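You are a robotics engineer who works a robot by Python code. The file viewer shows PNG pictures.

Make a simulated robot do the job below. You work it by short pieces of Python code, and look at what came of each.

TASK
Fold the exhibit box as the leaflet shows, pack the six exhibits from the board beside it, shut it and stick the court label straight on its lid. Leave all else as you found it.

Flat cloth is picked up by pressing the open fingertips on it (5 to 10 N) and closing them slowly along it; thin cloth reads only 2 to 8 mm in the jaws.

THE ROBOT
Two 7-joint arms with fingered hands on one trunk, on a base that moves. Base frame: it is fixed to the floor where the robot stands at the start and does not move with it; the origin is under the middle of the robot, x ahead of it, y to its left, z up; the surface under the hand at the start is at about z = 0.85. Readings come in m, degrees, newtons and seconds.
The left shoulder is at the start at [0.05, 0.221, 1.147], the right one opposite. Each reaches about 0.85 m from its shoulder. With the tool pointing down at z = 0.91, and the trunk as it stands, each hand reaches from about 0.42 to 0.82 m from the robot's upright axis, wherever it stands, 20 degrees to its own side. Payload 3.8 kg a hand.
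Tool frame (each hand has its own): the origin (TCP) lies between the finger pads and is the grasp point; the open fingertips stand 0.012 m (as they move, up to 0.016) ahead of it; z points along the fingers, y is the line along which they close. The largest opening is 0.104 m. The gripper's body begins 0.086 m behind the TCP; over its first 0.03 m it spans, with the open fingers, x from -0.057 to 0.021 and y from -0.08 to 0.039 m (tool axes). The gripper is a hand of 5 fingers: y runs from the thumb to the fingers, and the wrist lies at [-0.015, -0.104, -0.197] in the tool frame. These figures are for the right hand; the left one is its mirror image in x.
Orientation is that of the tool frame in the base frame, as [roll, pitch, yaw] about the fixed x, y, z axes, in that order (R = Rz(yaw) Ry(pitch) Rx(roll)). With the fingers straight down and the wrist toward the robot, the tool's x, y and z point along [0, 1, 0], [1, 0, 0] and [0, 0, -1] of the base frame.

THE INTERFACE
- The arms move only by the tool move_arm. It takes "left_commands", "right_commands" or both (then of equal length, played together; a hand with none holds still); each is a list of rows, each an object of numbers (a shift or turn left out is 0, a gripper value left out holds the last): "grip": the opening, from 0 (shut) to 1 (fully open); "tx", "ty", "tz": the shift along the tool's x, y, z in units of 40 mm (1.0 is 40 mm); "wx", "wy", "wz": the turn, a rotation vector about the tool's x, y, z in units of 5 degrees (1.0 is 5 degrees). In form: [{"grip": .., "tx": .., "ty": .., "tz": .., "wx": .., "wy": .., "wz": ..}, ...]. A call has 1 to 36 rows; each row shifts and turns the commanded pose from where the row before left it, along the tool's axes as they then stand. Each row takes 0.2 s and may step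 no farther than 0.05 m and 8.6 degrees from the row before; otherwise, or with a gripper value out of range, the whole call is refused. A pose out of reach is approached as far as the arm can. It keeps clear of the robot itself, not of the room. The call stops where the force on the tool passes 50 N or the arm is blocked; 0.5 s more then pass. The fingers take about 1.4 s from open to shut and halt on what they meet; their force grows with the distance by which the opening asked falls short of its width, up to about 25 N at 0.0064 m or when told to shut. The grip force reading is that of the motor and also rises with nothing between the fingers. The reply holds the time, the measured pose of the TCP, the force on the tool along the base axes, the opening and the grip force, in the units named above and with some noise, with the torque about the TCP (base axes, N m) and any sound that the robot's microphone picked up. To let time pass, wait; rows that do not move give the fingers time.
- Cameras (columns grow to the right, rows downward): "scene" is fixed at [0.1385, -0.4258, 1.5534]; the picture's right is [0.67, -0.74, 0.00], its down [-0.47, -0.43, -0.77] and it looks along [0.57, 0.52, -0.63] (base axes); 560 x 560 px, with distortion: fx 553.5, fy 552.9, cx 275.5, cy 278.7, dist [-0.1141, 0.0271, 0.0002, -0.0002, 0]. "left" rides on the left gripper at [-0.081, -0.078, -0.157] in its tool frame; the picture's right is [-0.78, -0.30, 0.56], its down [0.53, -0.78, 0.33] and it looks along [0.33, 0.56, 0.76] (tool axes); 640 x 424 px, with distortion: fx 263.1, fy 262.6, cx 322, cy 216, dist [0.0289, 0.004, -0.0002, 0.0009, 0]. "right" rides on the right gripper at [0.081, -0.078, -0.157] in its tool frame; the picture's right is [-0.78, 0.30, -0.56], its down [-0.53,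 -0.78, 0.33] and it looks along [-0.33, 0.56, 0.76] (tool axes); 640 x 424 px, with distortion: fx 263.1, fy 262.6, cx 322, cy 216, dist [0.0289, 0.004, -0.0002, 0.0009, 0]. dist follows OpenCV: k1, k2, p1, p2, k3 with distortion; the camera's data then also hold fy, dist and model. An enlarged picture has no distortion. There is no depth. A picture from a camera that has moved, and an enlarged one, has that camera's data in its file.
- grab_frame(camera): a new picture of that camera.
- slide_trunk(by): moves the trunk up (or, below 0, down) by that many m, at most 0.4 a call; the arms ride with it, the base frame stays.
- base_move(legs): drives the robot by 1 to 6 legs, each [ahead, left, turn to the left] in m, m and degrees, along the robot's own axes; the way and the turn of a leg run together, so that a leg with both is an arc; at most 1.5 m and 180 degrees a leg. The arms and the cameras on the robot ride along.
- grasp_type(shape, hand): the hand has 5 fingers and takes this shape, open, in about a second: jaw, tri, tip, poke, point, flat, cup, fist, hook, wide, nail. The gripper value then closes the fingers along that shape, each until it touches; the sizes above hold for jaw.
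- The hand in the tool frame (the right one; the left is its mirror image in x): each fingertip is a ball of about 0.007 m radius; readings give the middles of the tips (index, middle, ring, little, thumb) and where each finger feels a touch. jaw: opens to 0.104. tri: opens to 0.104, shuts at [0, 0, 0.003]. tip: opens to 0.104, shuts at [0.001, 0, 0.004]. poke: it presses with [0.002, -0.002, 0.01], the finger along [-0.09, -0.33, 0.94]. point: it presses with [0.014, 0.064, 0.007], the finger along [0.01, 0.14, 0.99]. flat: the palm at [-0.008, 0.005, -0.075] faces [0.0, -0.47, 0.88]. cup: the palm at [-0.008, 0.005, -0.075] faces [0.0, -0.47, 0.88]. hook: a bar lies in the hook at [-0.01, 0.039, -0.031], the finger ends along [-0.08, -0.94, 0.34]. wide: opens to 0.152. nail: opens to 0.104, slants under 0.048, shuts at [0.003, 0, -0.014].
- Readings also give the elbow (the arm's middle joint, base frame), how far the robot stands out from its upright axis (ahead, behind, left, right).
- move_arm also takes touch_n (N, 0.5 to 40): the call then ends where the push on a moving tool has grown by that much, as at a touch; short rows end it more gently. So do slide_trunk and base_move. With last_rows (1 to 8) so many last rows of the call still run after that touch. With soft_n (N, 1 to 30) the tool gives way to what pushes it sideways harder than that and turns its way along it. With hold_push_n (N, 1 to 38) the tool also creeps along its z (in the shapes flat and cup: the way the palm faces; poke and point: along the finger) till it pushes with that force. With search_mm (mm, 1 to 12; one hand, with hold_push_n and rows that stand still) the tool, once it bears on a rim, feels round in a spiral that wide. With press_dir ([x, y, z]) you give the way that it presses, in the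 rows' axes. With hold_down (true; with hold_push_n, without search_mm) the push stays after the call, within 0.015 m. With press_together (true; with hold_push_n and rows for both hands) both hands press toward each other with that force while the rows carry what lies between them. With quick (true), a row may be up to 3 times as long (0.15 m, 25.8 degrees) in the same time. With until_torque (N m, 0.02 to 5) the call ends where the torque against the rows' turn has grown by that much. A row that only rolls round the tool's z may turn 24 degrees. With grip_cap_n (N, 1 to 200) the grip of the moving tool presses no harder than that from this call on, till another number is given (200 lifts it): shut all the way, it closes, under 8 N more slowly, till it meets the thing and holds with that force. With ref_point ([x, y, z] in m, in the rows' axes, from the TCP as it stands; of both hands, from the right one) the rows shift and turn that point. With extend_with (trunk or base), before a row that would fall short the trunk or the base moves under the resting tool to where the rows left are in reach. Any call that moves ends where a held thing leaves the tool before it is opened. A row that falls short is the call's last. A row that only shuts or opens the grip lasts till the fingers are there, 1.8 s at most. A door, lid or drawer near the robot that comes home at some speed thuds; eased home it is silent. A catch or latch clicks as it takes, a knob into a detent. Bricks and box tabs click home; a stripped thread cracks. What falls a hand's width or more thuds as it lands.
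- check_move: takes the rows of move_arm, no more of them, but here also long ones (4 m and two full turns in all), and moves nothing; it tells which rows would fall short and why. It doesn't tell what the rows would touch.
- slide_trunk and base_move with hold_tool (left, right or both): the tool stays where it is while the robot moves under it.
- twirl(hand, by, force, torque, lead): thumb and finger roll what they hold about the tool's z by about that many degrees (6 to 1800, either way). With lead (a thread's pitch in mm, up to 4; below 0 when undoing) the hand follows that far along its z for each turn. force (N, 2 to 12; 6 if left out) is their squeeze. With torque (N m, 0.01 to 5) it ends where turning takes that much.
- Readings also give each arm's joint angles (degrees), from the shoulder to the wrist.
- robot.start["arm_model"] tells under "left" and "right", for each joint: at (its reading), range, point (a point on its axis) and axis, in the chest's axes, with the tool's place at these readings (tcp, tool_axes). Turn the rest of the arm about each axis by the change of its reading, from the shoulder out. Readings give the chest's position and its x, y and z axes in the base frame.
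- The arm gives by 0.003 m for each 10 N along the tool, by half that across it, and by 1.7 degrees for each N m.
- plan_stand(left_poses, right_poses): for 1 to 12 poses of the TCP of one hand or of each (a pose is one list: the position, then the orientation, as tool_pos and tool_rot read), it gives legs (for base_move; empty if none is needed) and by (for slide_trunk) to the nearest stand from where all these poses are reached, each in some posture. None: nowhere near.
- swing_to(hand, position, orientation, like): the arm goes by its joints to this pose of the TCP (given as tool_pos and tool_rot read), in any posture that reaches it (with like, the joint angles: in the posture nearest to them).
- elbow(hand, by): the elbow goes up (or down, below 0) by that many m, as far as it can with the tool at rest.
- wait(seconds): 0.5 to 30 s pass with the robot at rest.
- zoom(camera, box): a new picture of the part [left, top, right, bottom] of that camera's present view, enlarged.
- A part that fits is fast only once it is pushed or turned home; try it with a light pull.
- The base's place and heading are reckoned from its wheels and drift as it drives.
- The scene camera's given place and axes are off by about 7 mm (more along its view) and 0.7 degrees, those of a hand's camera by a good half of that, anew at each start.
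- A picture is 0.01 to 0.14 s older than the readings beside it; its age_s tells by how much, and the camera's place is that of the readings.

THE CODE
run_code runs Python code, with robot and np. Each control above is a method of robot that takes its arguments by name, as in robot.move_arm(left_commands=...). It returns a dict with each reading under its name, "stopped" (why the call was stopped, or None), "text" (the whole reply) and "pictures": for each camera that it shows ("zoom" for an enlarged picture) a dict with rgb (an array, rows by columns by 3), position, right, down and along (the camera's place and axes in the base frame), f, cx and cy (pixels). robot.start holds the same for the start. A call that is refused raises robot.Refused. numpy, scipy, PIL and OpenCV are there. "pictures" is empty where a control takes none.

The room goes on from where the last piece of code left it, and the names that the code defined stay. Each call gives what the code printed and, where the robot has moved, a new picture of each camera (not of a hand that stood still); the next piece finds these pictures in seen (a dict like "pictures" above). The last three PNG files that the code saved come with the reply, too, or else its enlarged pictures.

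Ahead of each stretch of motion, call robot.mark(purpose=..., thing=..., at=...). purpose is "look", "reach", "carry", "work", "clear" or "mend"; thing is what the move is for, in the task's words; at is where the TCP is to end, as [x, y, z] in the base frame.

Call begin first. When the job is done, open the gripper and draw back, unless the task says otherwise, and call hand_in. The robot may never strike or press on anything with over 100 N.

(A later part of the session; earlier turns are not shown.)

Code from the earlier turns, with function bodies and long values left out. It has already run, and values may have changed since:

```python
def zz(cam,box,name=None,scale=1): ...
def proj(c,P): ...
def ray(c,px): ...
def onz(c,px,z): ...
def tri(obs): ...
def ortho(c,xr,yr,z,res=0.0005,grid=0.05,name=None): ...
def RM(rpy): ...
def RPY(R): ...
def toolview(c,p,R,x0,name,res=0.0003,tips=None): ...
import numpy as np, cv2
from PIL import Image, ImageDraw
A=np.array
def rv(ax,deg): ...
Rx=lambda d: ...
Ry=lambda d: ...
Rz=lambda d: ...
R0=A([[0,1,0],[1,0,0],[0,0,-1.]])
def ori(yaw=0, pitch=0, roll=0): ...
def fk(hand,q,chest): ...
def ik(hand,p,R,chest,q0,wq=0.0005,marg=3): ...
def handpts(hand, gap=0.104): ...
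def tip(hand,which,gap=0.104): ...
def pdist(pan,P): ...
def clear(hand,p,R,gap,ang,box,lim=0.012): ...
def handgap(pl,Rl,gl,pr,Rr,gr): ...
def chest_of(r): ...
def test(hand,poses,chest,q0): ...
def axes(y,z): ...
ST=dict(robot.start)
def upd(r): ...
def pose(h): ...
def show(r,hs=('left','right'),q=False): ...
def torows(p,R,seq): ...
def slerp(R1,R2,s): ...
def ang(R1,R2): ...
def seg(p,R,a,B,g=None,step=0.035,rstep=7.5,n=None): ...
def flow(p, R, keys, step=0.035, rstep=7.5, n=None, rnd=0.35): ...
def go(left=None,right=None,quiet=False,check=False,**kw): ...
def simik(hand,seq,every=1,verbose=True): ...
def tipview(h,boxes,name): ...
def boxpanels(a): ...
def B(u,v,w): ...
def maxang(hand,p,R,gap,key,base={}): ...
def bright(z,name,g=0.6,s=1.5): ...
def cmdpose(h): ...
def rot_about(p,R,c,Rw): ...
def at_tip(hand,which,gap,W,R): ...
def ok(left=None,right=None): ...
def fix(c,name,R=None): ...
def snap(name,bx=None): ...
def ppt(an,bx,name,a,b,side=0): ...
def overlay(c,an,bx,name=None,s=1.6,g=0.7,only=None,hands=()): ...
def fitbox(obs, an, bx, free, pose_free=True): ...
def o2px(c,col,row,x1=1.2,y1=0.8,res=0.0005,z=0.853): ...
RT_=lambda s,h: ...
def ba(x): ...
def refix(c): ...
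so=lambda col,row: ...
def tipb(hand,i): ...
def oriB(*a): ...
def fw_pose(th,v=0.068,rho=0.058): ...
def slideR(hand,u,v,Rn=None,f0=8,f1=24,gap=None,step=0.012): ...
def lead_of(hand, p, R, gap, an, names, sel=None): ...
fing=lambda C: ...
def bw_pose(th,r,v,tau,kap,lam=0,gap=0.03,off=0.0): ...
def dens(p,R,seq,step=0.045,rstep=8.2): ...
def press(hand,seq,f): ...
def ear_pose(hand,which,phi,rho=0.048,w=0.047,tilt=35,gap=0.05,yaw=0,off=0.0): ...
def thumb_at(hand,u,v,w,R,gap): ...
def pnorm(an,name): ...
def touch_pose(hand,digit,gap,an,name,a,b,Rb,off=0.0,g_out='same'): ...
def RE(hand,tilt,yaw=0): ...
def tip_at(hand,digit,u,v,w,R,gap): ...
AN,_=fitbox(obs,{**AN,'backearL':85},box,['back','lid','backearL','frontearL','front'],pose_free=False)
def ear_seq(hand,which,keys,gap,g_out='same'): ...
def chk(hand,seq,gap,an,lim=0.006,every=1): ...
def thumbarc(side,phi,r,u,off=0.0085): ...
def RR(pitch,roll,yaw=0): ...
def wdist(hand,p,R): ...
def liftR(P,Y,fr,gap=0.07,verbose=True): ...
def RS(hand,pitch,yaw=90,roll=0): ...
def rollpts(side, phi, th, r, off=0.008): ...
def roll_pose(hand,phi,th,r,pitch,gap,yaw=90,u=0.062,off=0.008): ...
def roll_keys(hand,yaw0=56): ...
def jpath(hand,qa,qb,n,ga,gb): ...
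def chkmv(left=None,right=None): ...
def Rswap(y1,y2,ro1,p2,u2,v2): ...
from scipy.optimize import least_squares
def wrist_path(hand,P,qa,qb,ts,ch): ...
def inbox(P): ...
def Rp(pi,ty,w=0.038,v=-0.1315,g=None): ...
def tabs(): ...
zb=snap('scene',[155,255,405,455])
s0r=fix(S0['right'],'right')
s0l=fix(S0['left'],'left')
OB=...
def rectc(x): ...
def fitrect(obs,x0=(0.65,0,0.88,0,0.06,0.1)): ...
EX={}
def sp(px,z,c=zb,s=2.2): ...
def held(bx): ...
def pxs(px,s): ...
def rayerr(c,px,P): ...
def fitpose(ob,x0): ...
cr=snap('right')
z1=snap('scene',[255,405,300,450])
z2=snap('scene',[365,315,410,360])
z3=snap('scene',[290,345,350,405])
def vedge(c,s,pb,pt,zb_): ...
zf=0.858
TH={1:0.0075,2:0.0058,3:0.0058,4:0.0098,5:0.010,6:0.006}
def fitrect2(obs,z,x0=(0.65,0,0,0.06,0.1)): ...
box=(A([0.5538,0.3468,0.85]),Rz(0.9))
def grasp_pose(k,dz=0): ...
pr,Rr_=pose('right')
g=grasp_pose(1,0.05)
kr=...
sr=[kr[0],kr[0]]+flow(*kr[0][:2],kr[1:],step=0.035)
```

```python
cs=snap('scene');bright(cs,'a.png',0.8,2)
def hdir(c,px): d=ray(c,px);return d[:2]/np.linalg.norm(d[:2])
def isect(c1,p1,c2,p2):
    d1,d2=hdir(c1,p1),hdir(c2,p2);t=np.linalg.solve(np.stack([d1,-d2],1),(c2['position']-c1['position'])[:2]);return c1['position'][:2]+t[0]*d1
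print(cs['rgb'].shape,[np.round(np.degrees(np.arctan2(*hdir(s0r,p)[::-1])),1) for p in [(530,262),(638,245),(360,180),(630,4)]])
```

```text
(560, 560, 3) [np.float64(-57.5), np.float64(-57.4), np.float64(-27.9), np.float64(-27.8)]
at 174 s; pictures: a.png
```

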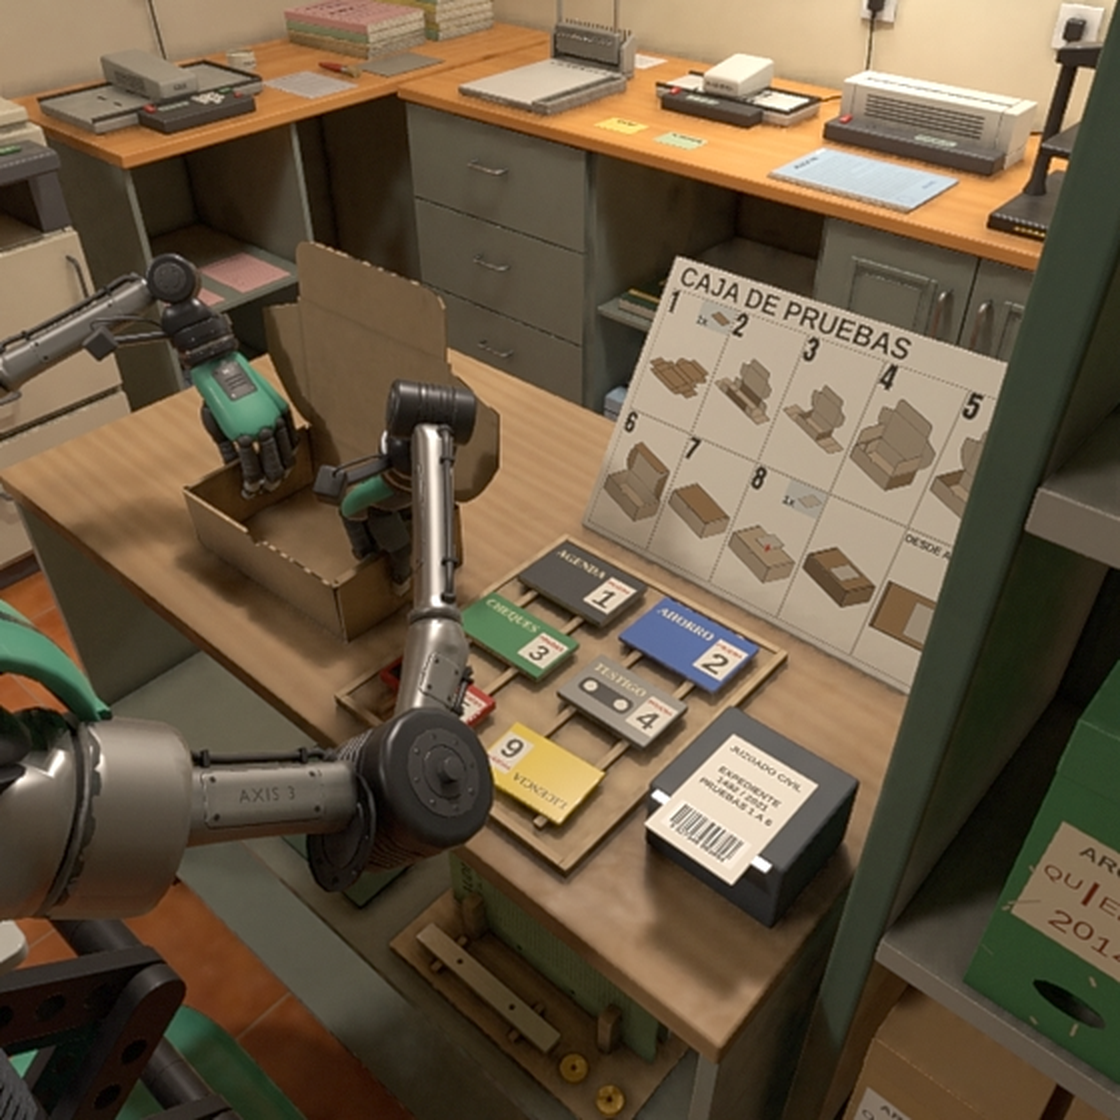

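```python
print(isect(cs,pxs((1000,395),2),s0r,(530,262)),isect(cs,pxs((1000,395),2),s0r,(360,180)))
robot.mark(purpose='reach',thing='exhibit 1 (AGENDA)',at=grasp_pose(1)[0].tolist())
r=go(right=sr,grip_cap_n=8);print(r.get('heard'))
def ovx(c,name,s=1.6,ks=range(1,7),g=0.8):
    im=Image.fromarray((255*(c['rgb']/255.)**g).astype(np.uint8)).resize((int(c['rgb'].shape[1]*s),int(c['rgb'].shape[0]*s)),Image.LANCZOS);D=ImageDraw.Draw(im)
    for k in ks:
        C=rectc(EX[k]);pts=[]
        for a,b in zip(C,C[1:]+C[:1]):
            for t in np.linspace(0,1,6):pts.append(a+(b-a)*t)
        pts=A(pts)
        if ((pts-c['position'])@c['along']).min()<0.03:continue
        uv=(proj(c,pts)+0.5)*s-0.5;D.line([tuple(x) for x in uv],fill=(0,255,255))
    im.save(name)
cr=snap('right');ovx(cr,'a.png',2)
cl=snap('left',[200,40,340,150]); bright(cl,'b.png',0.45,1.6)
c=snap('scene',[75,110,265,330]); overlay(c,AN,box,'c.png',s=1.6)
print(ST['right_elbow'])
```

```text
[ 0.5601 -0.2971] [ 0.7637 -0.238 ]
t 176.6 stopped: stopped in row 11 (left hand): the force on the tool passed its limit at 53 N (the readings are from after the stop); the commanded pose is now the measured one [('left_touch', [[-0.0059, 0.0194, 0.0059], [0.0098, 0.0171, 0.0072], [0.026, 0.0134, -0.0001], [0.0421, 0.0088, -0.0123], [-0.0026, 0.0067, -0.0029]]), ('right_touch', [None, [-0.0163, 0.045, 0.0028], [-0.0266, 0.0561, -0.0048], [-0.0412, 0.0558, -0.0124], None]), ('heard', 'click, click')]
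  left [0.6288, 0.4487, 0.9035] [-176.7, -1.1, -1.4] F [2.0, -11.4, 2.9] T [-0.22, -0.03, -0.1] gap 0.0135 gf 24.8 
  right [0.6301, 0.1786, 0.9521] [-177.6, -1.3, 146.5] F [-1.2, 11.8, -3.9] T [-0.15, 0.21, 0.68] gap 0.09 gf 0.0 
  >> ["right joints allow a turn about the tool's z of: [70.0, -160.0]", 'heard: click, click', 'stops so far: 1, the hardest at 53 N', 'stopped in row 11 (left hand): the force on the tool passed its limit at 53 N (the readings are from after the stop); the commanded pose is now the measured one']
    right off aim [-126.6   72.8   29.5] 57.0
click, click
[0.3776, -0.097, 0.9779]
at 177 s; hardest force stop 53 N; pictures: scene, right, left, a.png, b.png, c.png
```

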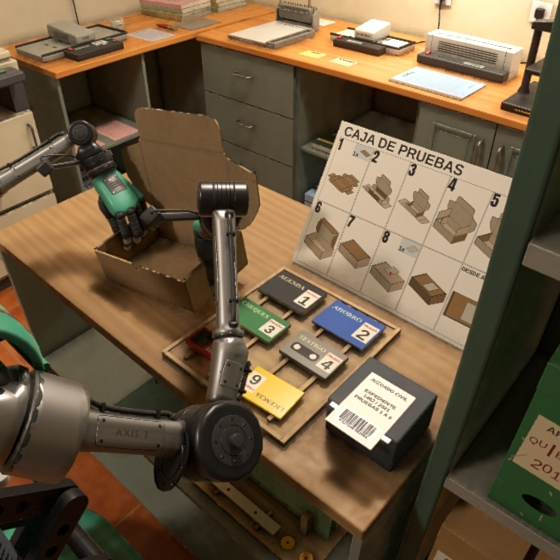

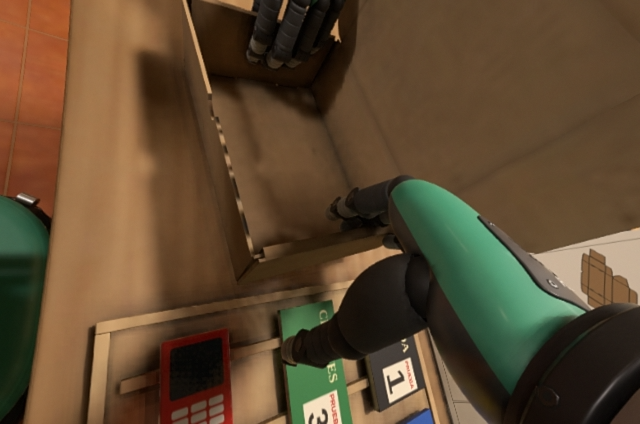

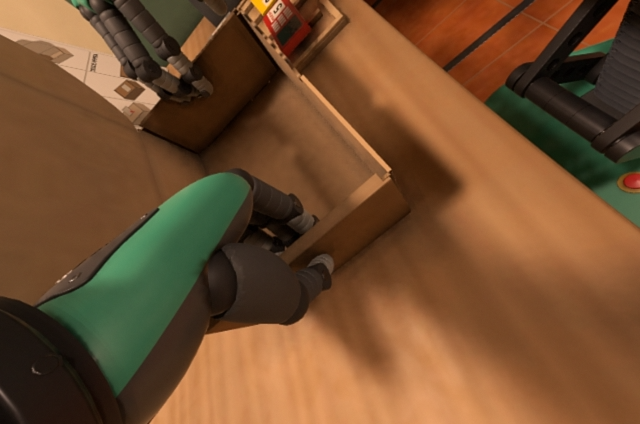

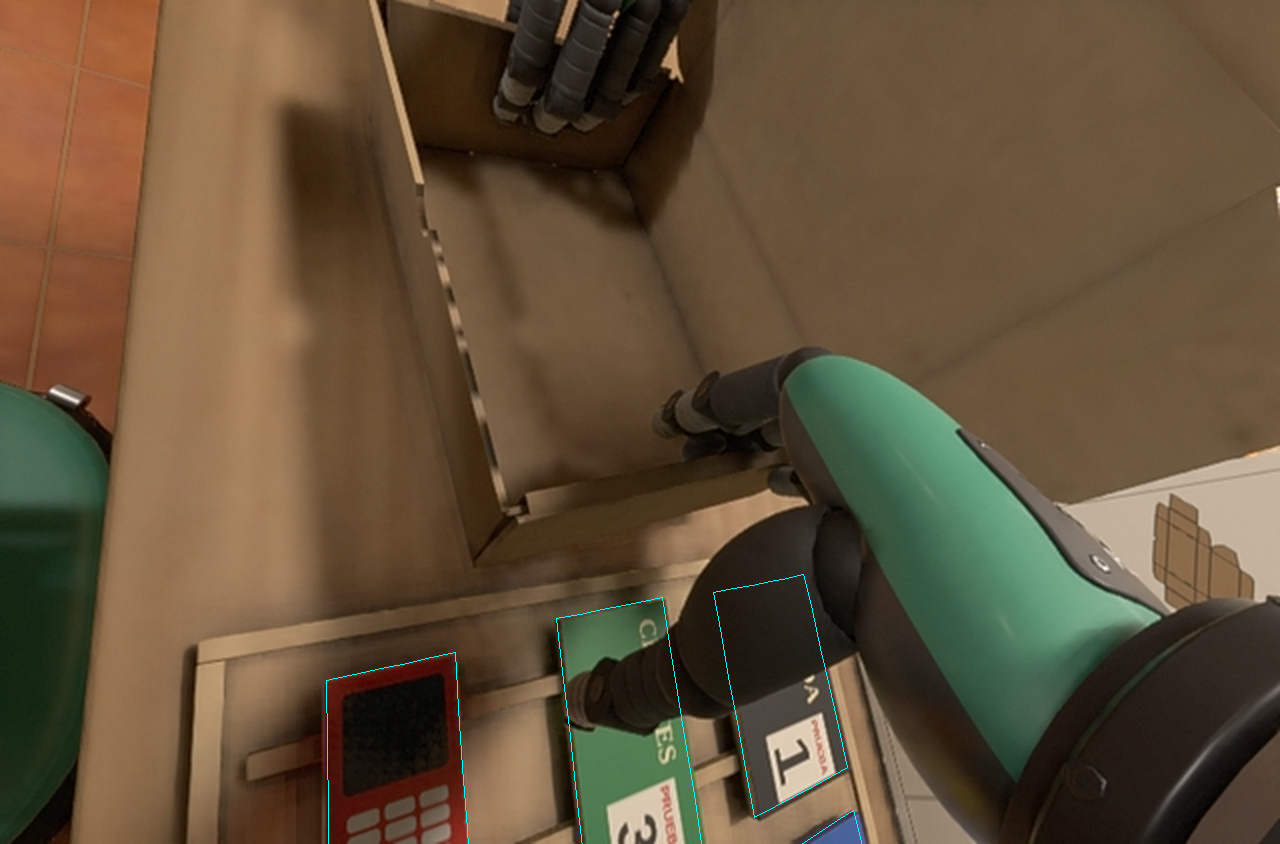

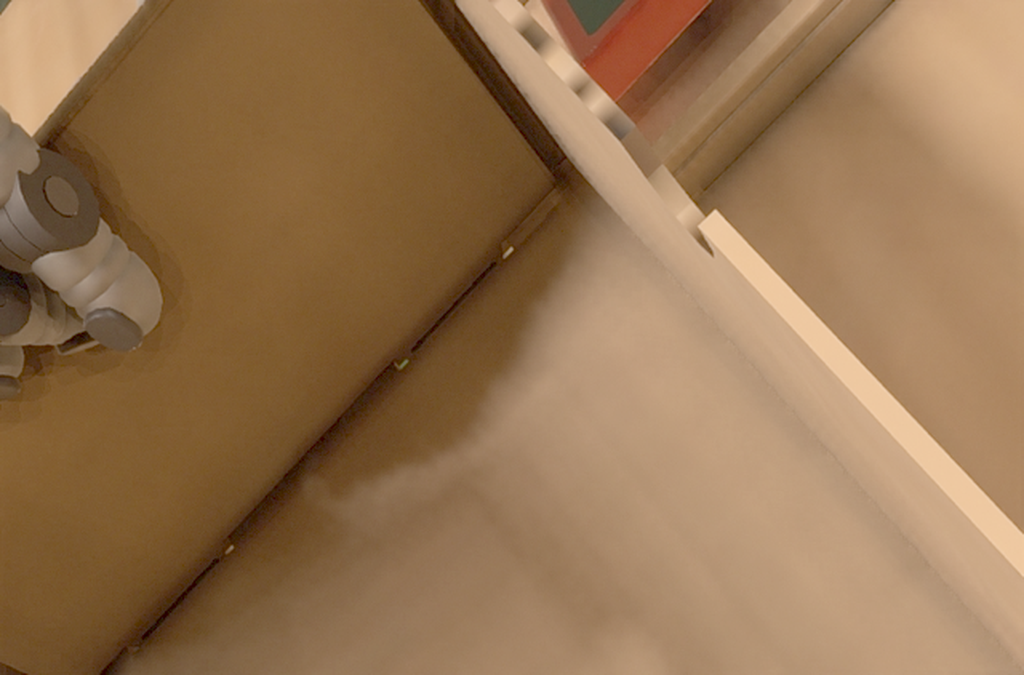

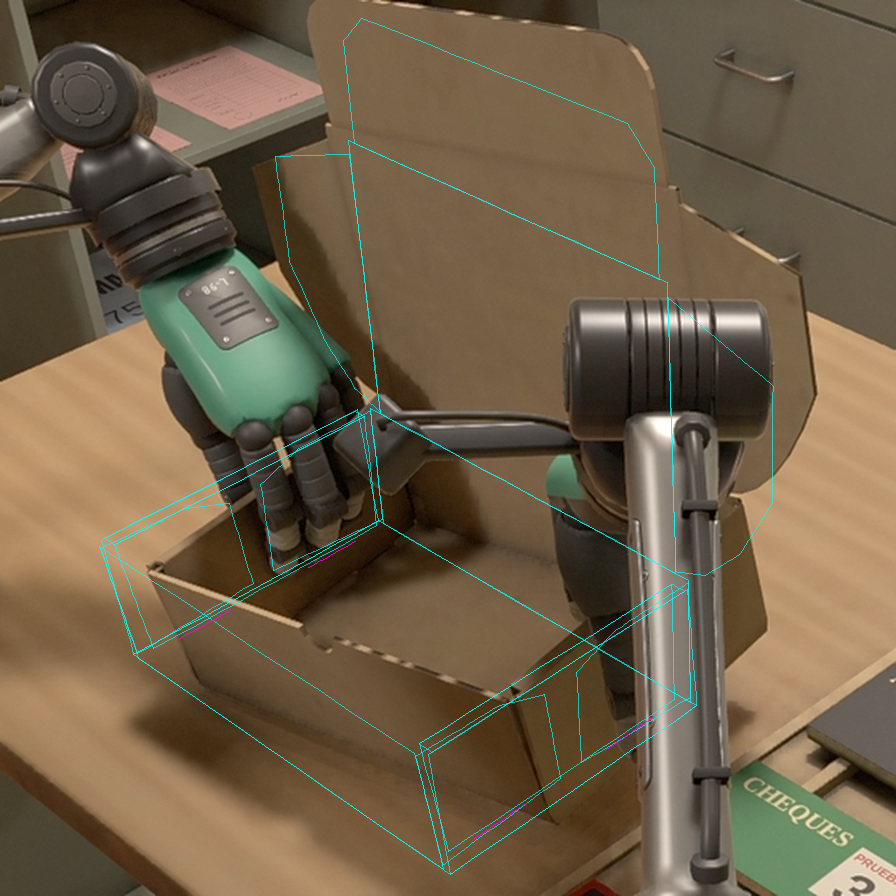

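```python
ob=[(c,pxs((148,570),1.6),(-0.005,0.1205,0.074)),(c,pxs((512,700),1.6),(-0.005,-0.1205,0.074)),(c,pxs((555,822),1.6),(0,-0.1265,0.0015)),(c,pxs((767,630),1.6),(0.159,-0.1265,0.0015)),(c,pxs((737,495),1.6),(0.159,-0.1265,0.0735)),(c,pxs((200,683),1.6),(-0.0015,0.1205,0.0015)),
    (cr,pxs((474,567),2),(0,-0.1265,0.0015)),(cr,pxs((520,522),2),(0,-0.1265,0.0735)),(cl0:=snap('left'),(410,211),(0,0.1265,0.0015))]
def fit6(ob,x0):
    f=lambda x:np.concatenate([rayerr(c,px,x[:3]+Rz(x[5])@Ry(x[4])@Rx(x[3])@A(P)) for c,px,P in ob])*1000
    s=least_squares(f,x0,x_scale=[.01,.01,.01,1,1,1]);return s.x,np.round(np.linalg.norm(s.fun.reshape(-1,3),axis=1),1)
x,e=fit6(ob,[0.56,0.33,0.87,0,0,0]);print(np.round(x,4),e)
bt=(x[:3],Rz(x[5])@Ry(x[4])@Rx(x[3]))
for P in [(0,.125,0),(.159,.125,0),(0,-.125,0),(.159,-.125,0)]:print(P,np.round(bt[0]+bt[1]@A(P),4))
for h in ('left','right'):
    p,R=pose(h);print(h,[np.round(bt[1].T@(p+R@A(t)-bt[0]),3) for t in ST[h+'_fingertips']])
print(r['text'])
overlay(c,AN,bt,'c.png',s=1.6)
```

```text
[ 0.5735  0.3036  0.8693 -7.2559 -3.5381  7.4966] [3.2 4.7 1.9 3.7 4.8 1.4 1.9 0.5 2.4]
(0, 0.125, 0) [0.5583 0.4267 0.8535]
(0.159, 0.125, 0) [0.7157 0.4474 0.8633]
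(0, -0.125, 0) [0.5888 0.1806 0.885 ]
(0.159, -0.125, 0) [0.7461 0.2013 0.8949]
left [array([0.067, 0.111, 0.037]), array([0.083, 0.111, 0.036]), array([0.099, 0.109, 0.043]), array([0.115, 0.111, 0.053]), array([0.072, 0.13 , 0.049])]
right [array([ 0.075, -0.095,  0.06 ]), array([ 0.086, -0.111,  0.059]), array([ 0.101, -0.113,  0.062]), array([ 0.112, -0.133,  0.072]), array([ 0.011, -0.18 ,  0.058])]
time_s: 176.6
left_tool_pos: [0.6288, 0.4487, 0.9035]
left_tool_rot: [-176.7, -1.1, -1.4]
left_force: [2.0, -11.4, 2.9]
left_ft_torque: [-0.22, -0.03, -0.1]
left_finger_gap: 0.0135
left_gripper_force: 24.8
left_shape: jaw
left_fingertips: [[-0.0054, 0.0231, 0.0057], [0.0111, 0.0213, 0.0061], [0.0268, 0.0194, -0.0011], [0.0415, 0.0126, -0.0116], [-0.0033, 0.0016, -0.0027]]
left_touch: [[-0.0059, 0.0194, 0.0059], [0.0098, 0.0171, 0.0072], [0.026, 0.0134, -0.0001], [0.0421, 0.0088, -0.0123], [-0.0026, 0.0067, -0.0029]]
left_joint angles: [52.4, 42.0, -31.2, 90.7, 86.0, -94.4, -60.1]
left_elbow: [0.3473, 0.6503, 1.0052]
right_tool_pos: [0.6301, 0.1786, 0.9521]
right_tool_rot: [-177.6, -1.3, 146.5]
right_force: [-1.2, 11.8, -3.9]
right_ft_torque: [-0.15, 0.21, 0.68]
right_finger_gap: 0.09
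right_gripper_force: 0.0
right_shape: jaw
right_fingertips: [[0.0058, 0.0544, 0.0042], [-0.0124, 0.0493, 0.0031], [-0.0247, 0.0579, -0.0022], [-0.0445, 0.0491, -0.0153], [-0.0006, -0.0524, 0.0041]]
right_touch: [-, [-0.0163, 0.045, 0.0028], [-0.0266, 0.0561, -0.0048], [-0.0412, 0.0558, -0.0124], -]
right_joint angles: [54.2, 27.8, -33.6, 104.8, 61.1, -90.3, -8.0]
right_elbow: [0.3776, -0.097, 0.9779]
right joints allow a turn about the tool's z of: [70.0, -160.0]
trunk travel left (down, up): [-0.227, 0.23]
robot x, y, heading: [0.1198, 0.2413, 0.2]
stands out: [0.583, 0.352, 0.484, 0.418]
chest position: [0.1314, 0.244, 1.1531]
chest axes: [[0.9902, 0.0033, -0.1396], [-0.0034, 1.0, -0.0009], [0.1396, 0.0014, 0.9902]]
heard: click, click
stops so far: 1, the hardest at 53 N
stopped in row 11 (left hand): the force on the tool passed its limit at 53 N (the readings are from after the stop); the commanded pose is now the measured one
at 177 s; pictures: c.png
```

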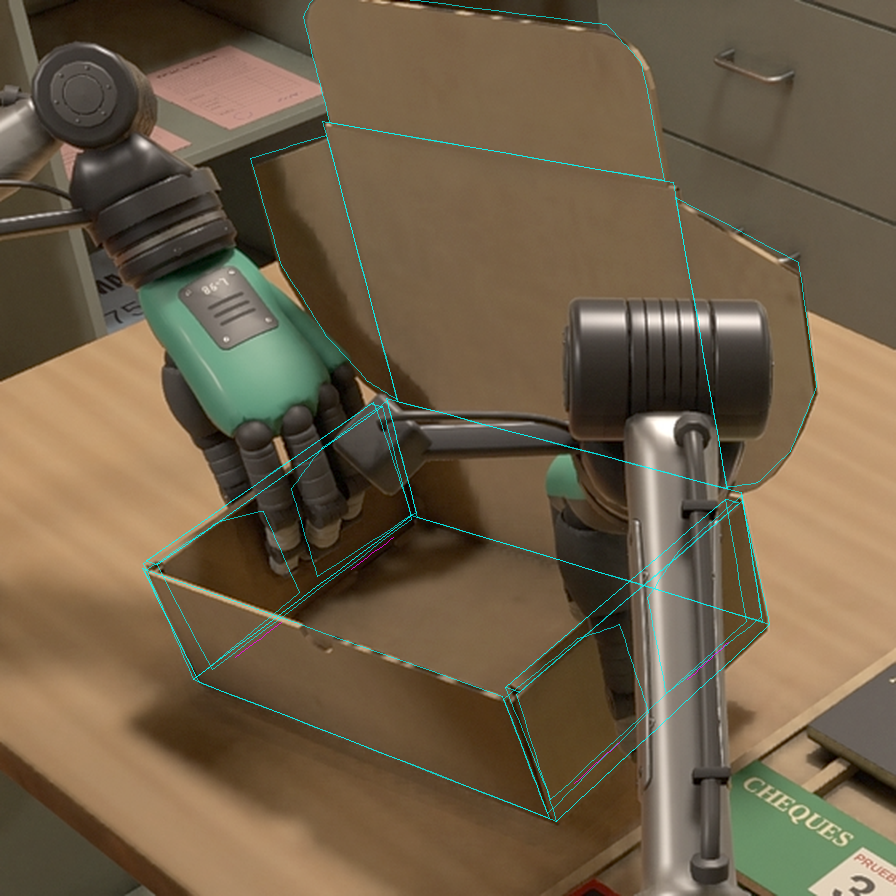

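```python
tgt=(A([0.555,0.343,0.8495]),Rz(1.0))
pl,Rl=pose('left');pr,Rr_=pose('right')
def rel(p,R,bx): return bx[1].T@(p-bx[0]),bx[1].T@R
gl,gr=rel(pl,Rl,bt),rel(pr,Rr_,bt)
L=[];Rr2=[]
for t,tz,dv in ((0.15,0.1,0.001),(0.4,0.25,0.002),(0.65,0.45,0.002),(0.87,0.7,0.003),(1,0.9,0.003),(1,1,0.004)):
    o=bt[0]+(tgt[0]-bt[0])*A([t,t,tz]);Rm=Rz(x[5]+(1.0-x[5])*t)@Ry(x[4]*(1-tz))@Rx(x[3]*(1-tz))
    L.append((o+Rm@gl[0],Rm@gl[1],None));Rr2.append((o+Rm@(gr[0]+A([0,dv,0])),Rm@gr[1],None))
for d in ((0,0.010,0.002),(0,0.016,0.008)):
    L.append(L[-1]);Rr2.append((tgt[0]+tgt[1]@(gr[0]+A(d)),tgt[1]@gr[1],None))
print(L[-1][0],RPY(L[-1][1]),Rr2[-1][0],chkmv(left=L,right=Rr2))
robot.mark(purpose='mend',thing='exhibit box (set back down after it hung on the right fingers)',at=Rr2[-1][0].tolist())
r=go(left=L,right=Rr2);print(r.get('heard'))
c=snap('scene',[75,110,265,330]); overlay(c,AN,tgt,'c.png',s=1.6)
cl=snap('left'); overlay(cl,AN,tgt,'a.png',s=1.6)
cr=snap('right'); overlay(cr,AN,tgt,'b.png',s=1.6)
```

```text
[0.6284 0.4761 0.8961] [-170.0659    3.4967   -7.5331] [0.602  0.2194 0.9205] every row is in reach
t 178.7 stopped: None [('left_touch', [[-0.0072, 0.0177, 0.0069], [0.0109, 0.0153, 0.0073], [0.0266, 0.0133, 0.0012], [0.0416, 0.0088, -0.0104], [-0.0034, 0.0059, -0.0032]]), ('right_touch', [None, None, [-0.0336, 0.0425, 0.0001], [-0.0435, 0.0503, -0.0118], None]), ('heard', 'click, click')]
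  left [0.6272, 0.475, 0.8972] [-169.7, 3.5, -7.1] F [0.4, -3.1, 4.0] T [-0.26, -0.02, -0.01] gap 0.0121 gf 24.9 
  right [0.6046, 0.2191, 0.9201] [178.0, -8.5, 138.6] F [0.1, 3.5, -1.1] T [0.02, 0.02, 0.15] gap 0.0926 gf 0.0 
  >> ["left joints allow a turn about the tool's z of: [110.0, -220.0]", "right joints allow a turn about the tool's z of: [70.0, -170.0]", 'heard: click, click', 'stops so far: 1, the hardest at 53 N']
    left off aim [-1.2 -1.1  1.1] 0.5
    right off aim [ 2.6 -0.3 -0.4] 2.4
click, click
at 179 s; pictures: scene, right, left, c.png, a.png, b.png
```

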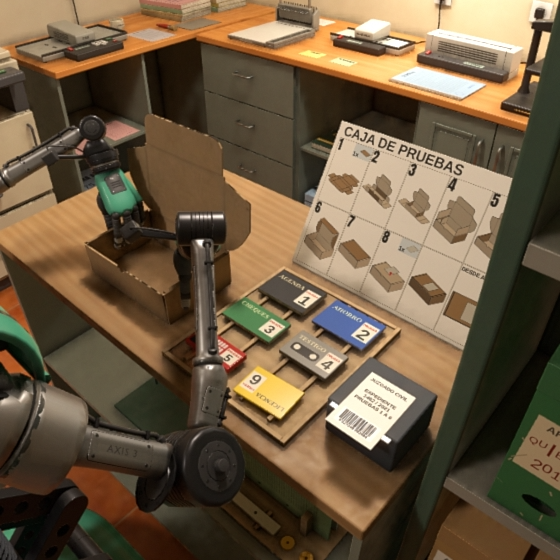

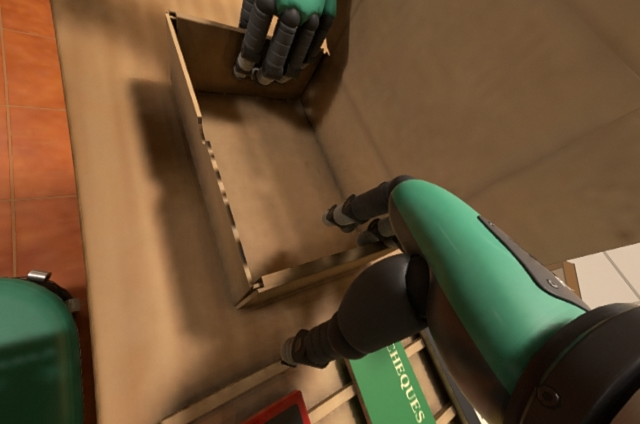

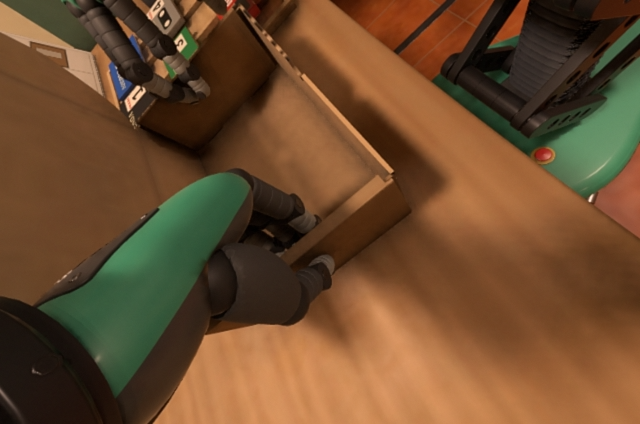

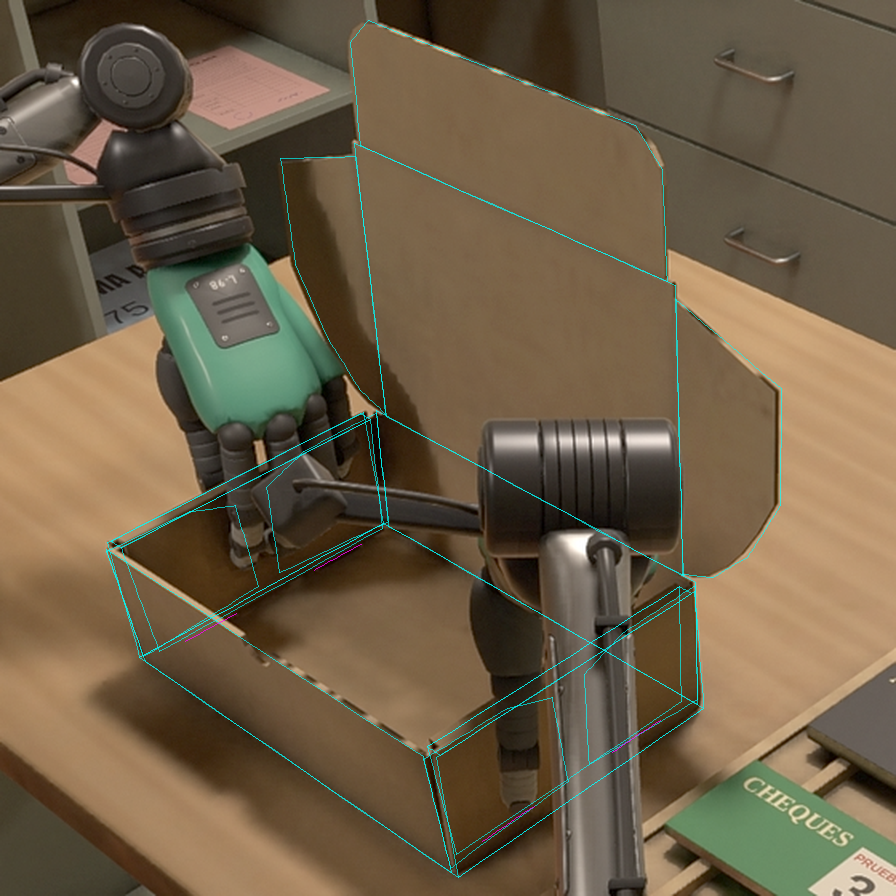

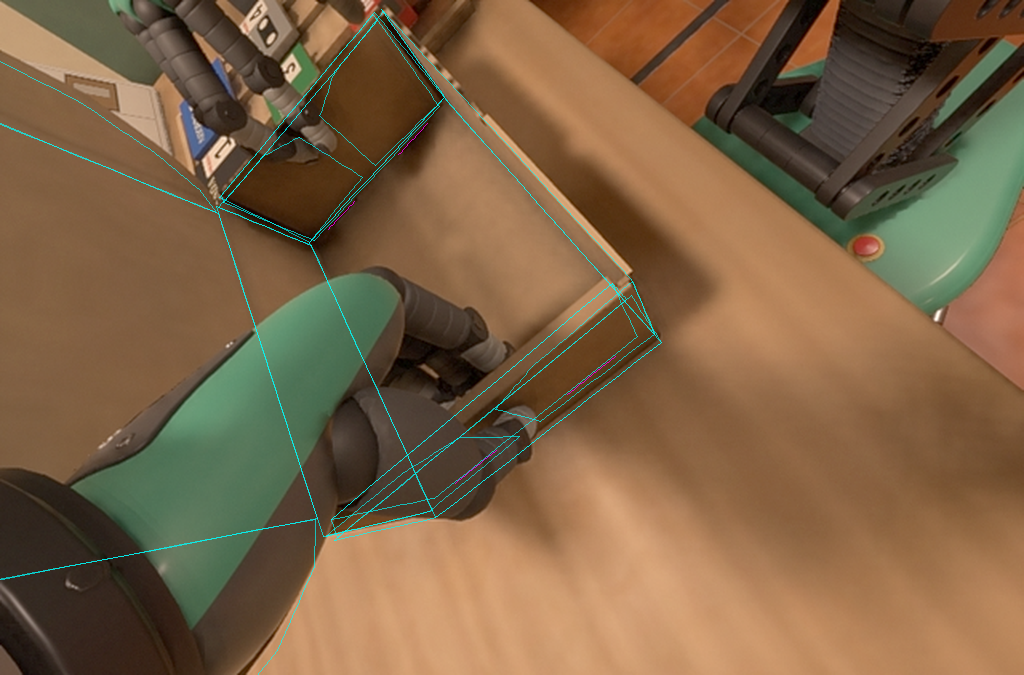

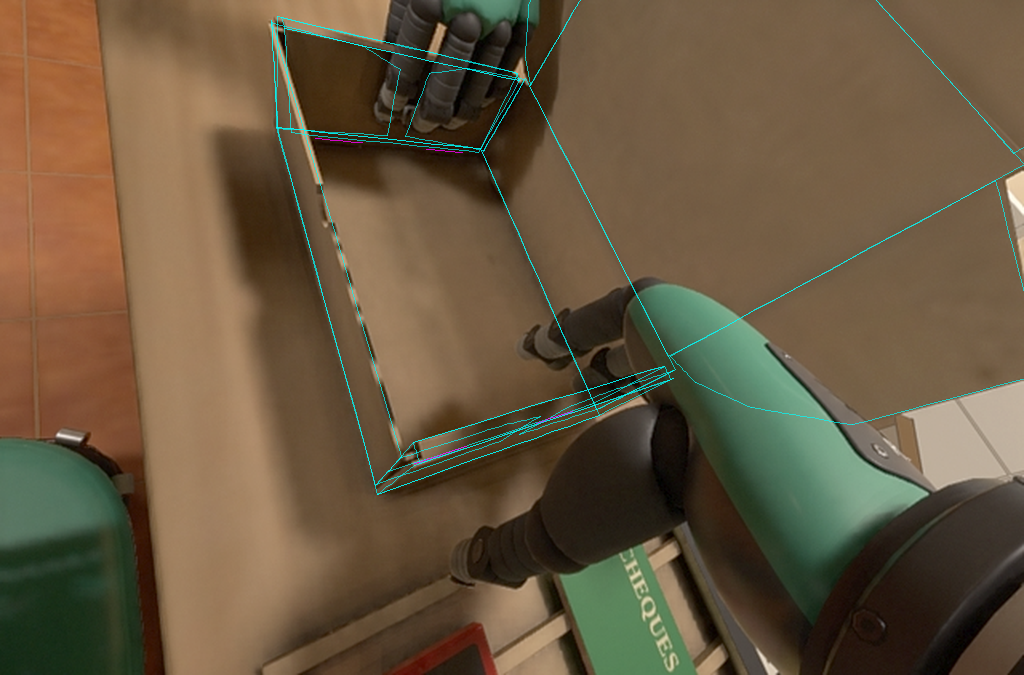

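```python
print([None if s[2] is None else round(s[2],3) for s in sr]);print(ST['right_fingertips'])
box=(A([0.555,0.3425,0.85]),Rz(1.0))
print([np.round(tipb('right',i),3) for i in range(5)])
pr,Rr_=pose('right')
seq=[(pr+box[1]@A([0,0.005,0.002]),Rr_,0.1),(pr+box[1]@A([0,0.012,0.005]),Rr_,0.1),(pr+box[1]@A([0,0.018,0.009]),Rr_,0.1)]
r=go(right=seq,grip_cap_n=25);print(r.get('heard'),ST['right_fingertips'])
print([np.round(tipb('right',i),3) for i in range(5)])
cl=snap('left',[80,0,300,160]); overlay(cl,AN,box,'a.png',s=1.6,g=0.55)
```

```text
[0.028, 0.028, 0.035, 0.045, 0.045, 0.065, 0.065, 0.065, 0.065, 0.065, np.float64(0.09), np.float64(0.09), np.float64(0.09), np.float64(0.09), np.float64(0.09), np.float64(0.09)]
[[0.005, 0.0481, 0.0056], [-0.0104, 0.0516, 0.0037], [-0.03, 0.0463, 0.0014], [-0.0432, 0.0511, -0.016], [0.0004, -0.0527, 0.0027]]
[array([ 0.076, -0.085,  0.067]), array([ 0.09 , -0.093,  0.067]), array([ 0.101, -0.11 ,  0.066]), array([ 0.115, -0.118,  0.081]), array([ 0.011, -0.162,  0.066])]
t 180.5 stopped: None [('left_touch', [[-0.0081, 0.0177, 0.007], [0.0101, 0.0162, 0.0058], [0.0259, 0.0116, 0.0011], [0.042, 0.0078, -0.011], [-0.0034, 0.006, -0.0033]])]
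  left [0.6255, 0.4762, 0.8976] [-169.5, 3.7, -7.1] F [0.5, -1.5, 3.5] T [-0.26, -0.02, -0.05] gap 0.0121 gf 24.5 
  right [0.6054, 0.2364, 0.9294] [178.1, -8.5, 138.2] F [0.2, 0.6, 0.0] T [0.0, 0.01, -0.03] gap 0.0966 gf 0.0 
  >> ["right joints allow a turn about the tool's z of: [160.0, -170.0]", 'stops so far: 1, the hardest at 53 N']
    right off aim [ 1.1 -0.7  0.3] 0.4
None [[0.0061, 0.0544, 0.0034], [-0.0109, 0.0567, 0.0041], [-0.0285, 0.0567, 0.0005], [-0.0433, 0.0536, -0.0182], [0.0002, -0.0571, 0.0025]]
[array([ 0.081, -0.063,  0.079]), array([ 0.095, -0.072,  0.076]), array([ 0.108, -0.085,  0.077]), array([ 0.118, -0.099,  0.093]), array([ 0.009, -0.148,  0.075])]
at 181 s; pictures: scene, right, a.png
```

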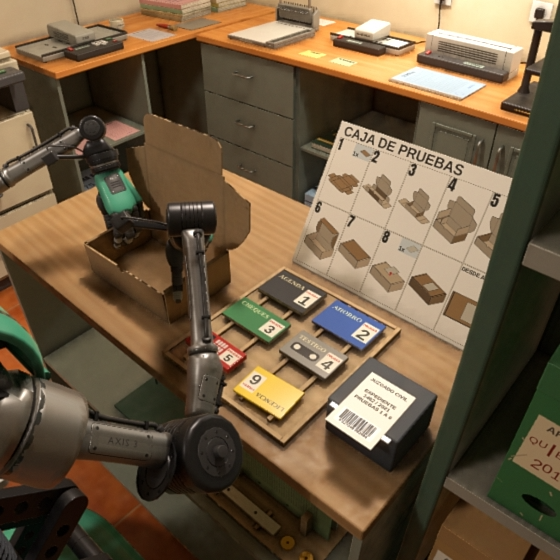

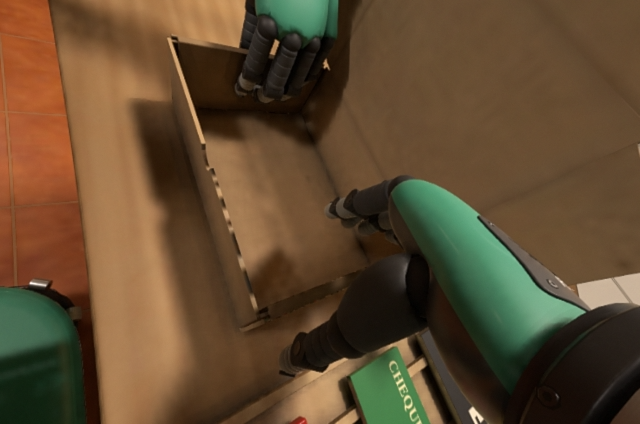

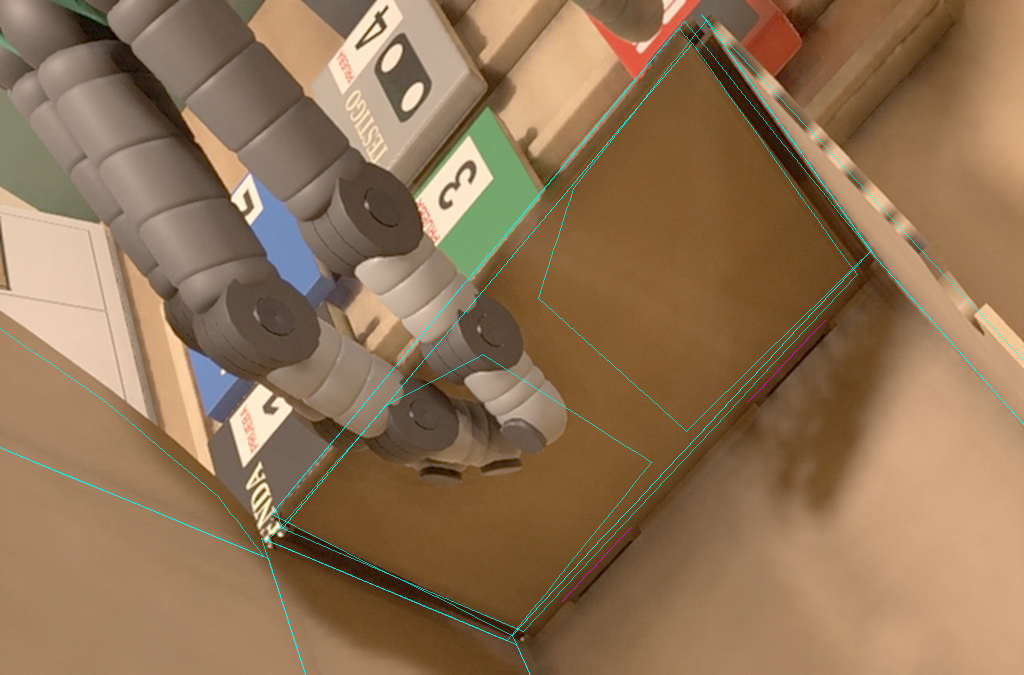

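```python
pr,Rr_=pose('right');g=grasp_pose(1,0.045)
kr=[(pr+A([0.003,-0.004,0.03]),ori(45),0.09),(A([0.635,0.175,0.965]),ori(30),0.09),(A([0.675,0.122,0.96]),ori(14),0.09),(A([0.74,0.107,0.942]),ori(2),g[2]),g]
sr=flow(pr,Rr_,kr,step=0.035)
for i,s in enumerate(sr):print(i,np.round(s[0],3),clear('right',*s,AN,box,0.015))
print(chkmv(right=sr))
robot.mark(purpose='reach',thing='exhibit 1 (AGENDA)',at=grasp_pose(1)[0].tolist())
r=go(right=sr);print(r.get('heard'),ST['right_elbow'])
cr=snap('right');ovx(cr,'a.png',2)
c=snap('scene',[75,110,265,330]); overlay(c,AN,box,'c.png',s=1.6)
```

```text
0 [0.608 0.233 0.951] {}
1 [0.616 0.216 0.961] {}
2 [0.628 0.189 0.964] {}
3 [0.643 0.165 0.964] {}
4 [0.66  0.142 0.962] {'dustR': (12, (7, 49, -26))}
5 [0.68  0.124 0.958] {}
6 [0.708 0.114 0.951] {}
7 [0.737 0.108 0.942] {}
8 [0.757 0.106 0.918] {}
every row is in reach
t 182.8 stopped: None [('left_touch', [[-0.0063, 0.0183, 0.0064], [0.0097, 0.0146, 0.0072], [0.0259, 0.0121, 0.0009], [0.0423, 0.0069, -0.011], [-0.0027, 0.0063, -0.0028]])]
  left [0.6251, 0.4763, 0.8976] [-169.4, 3.6, -7.3] F [-1.0, -0.2, 2.5] T [-0.26, 0.03, -0.1] gap 0.0111 gf 25.4 
  right [0.7579, 0.1061, 0.9181] [-179.7, -0.2, 89.5] F [0.3, -0.1, 0.1] T [-0.01, -0.03, -0.01] gap 0.0895 gf 0.1 
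  >> ["right joints allow a turn about the tool's z of: [90.0, -100.0]", 'stops so far: 1, the hardest at 53 N']
    right off aim [1.2 0.3 0.5] 0.4
None [0.3994, -0.0713, 0.9885]
at 183 s; pictures: scene, right, a.png, c.png
```

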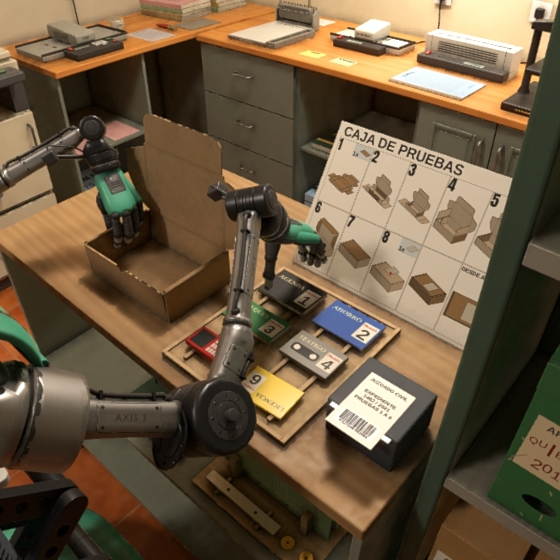

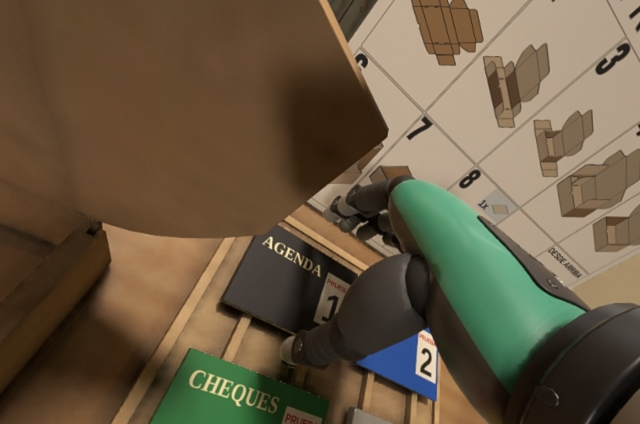

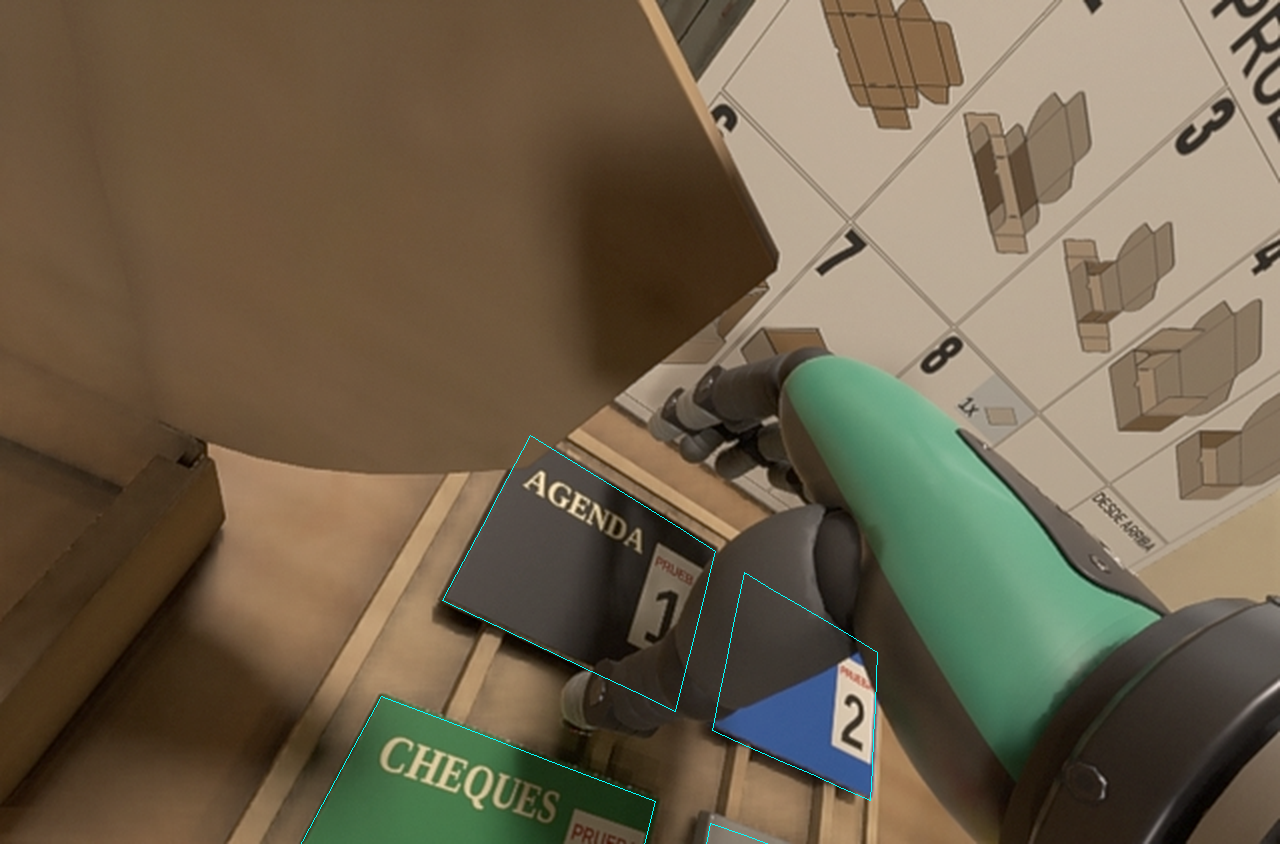

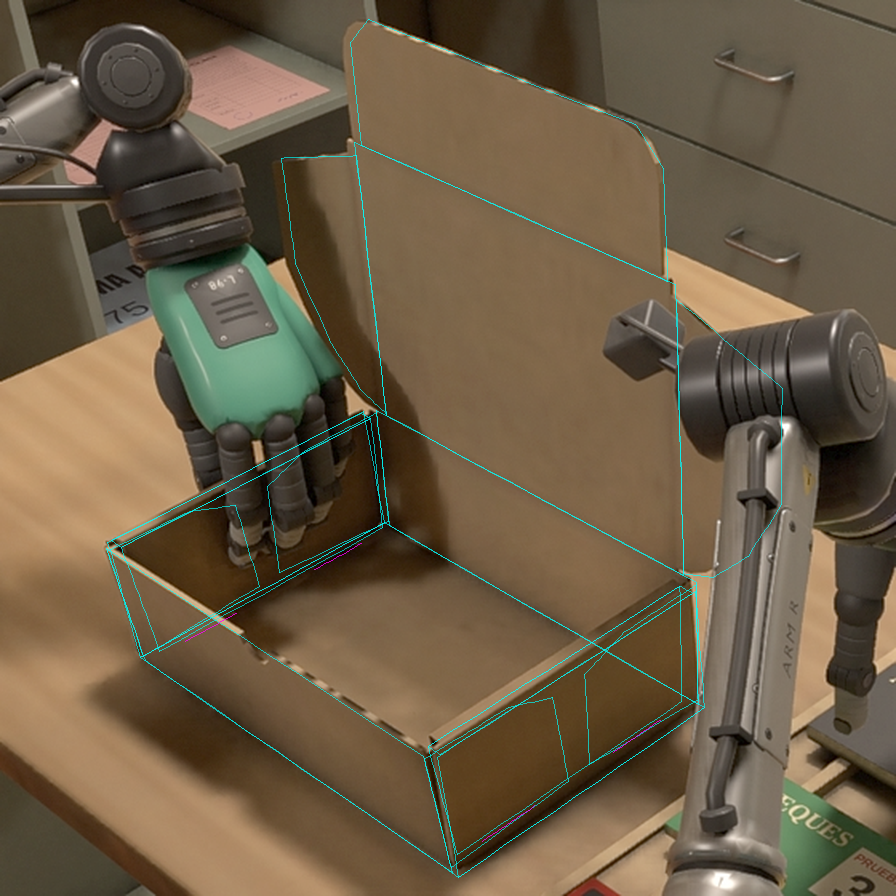

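```python
def grab(k):
    g=grasp_pose(k);p,R=pose('right')
    seq=[(g[0]+A([0,0,d]),g[1],None) for d in (0.02,0.005,0.0) if g[0][2]+d<p[2]-0.003]
    r=go(right=seq,quiet=True)
    if r['stopped'] or any(ST_ is not None for ST_ in (r.get('right_touch') or [])):
        show(r);return False
    r=upd(robot.move_arm(right_commands=[{'grip':(EX[k][4]-0.007)/0.104}],grip_cap_n=10));show(r,('right',));return True
print(grab(1));print(ST['right_fingertips'])
z=snap('right',[170,130,470,400]);ovx(z,'a.png',1.6)
z=snap('scene',[235,235,345,345]);ovx(z,'b.png',1.6)
```

```text
t 185.0 stopped: None [('left_touch', [[-0.006, 0.0168, 0.0063], [0.0102, 0.0153, 0.0075], [0.027, 0.0109, 0.0009], [0.042, 0.0066, -0.011], [-0.0032, 0.0052, -0.0024]]), ('right_touch', [[0.0058, 0.0388, 0.004], [-0.011, 0.0388, 0.0042], [-0.0273, 0.0391, -0.0001], None, [0.0007, -0.0355, 0.0038]])]
  right [0.7552, 0.1066, 0.8716] [179.9, 0.4, 89.3] F [-0.5, -0.4, -0.2] T [0.02, 0.04, 0.02] gap 0.0732 gf 10.5 
  >> ["right joints allow a turn about the tool's z of: [90.0, -100.0]", 'stops so far: 1, the hardest at 53 N']
True
[[0.006, 0.0445, 0.0046], [-0.0108, 0.0439, 0.0044], [-0.0271, 0.0445, 0.0005], [-0.043, 0.0409, -0.0117], [0.0012, -0.0425, 0.0036]]
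at 185 s; pictures: scene, right, a.png, b.png
```

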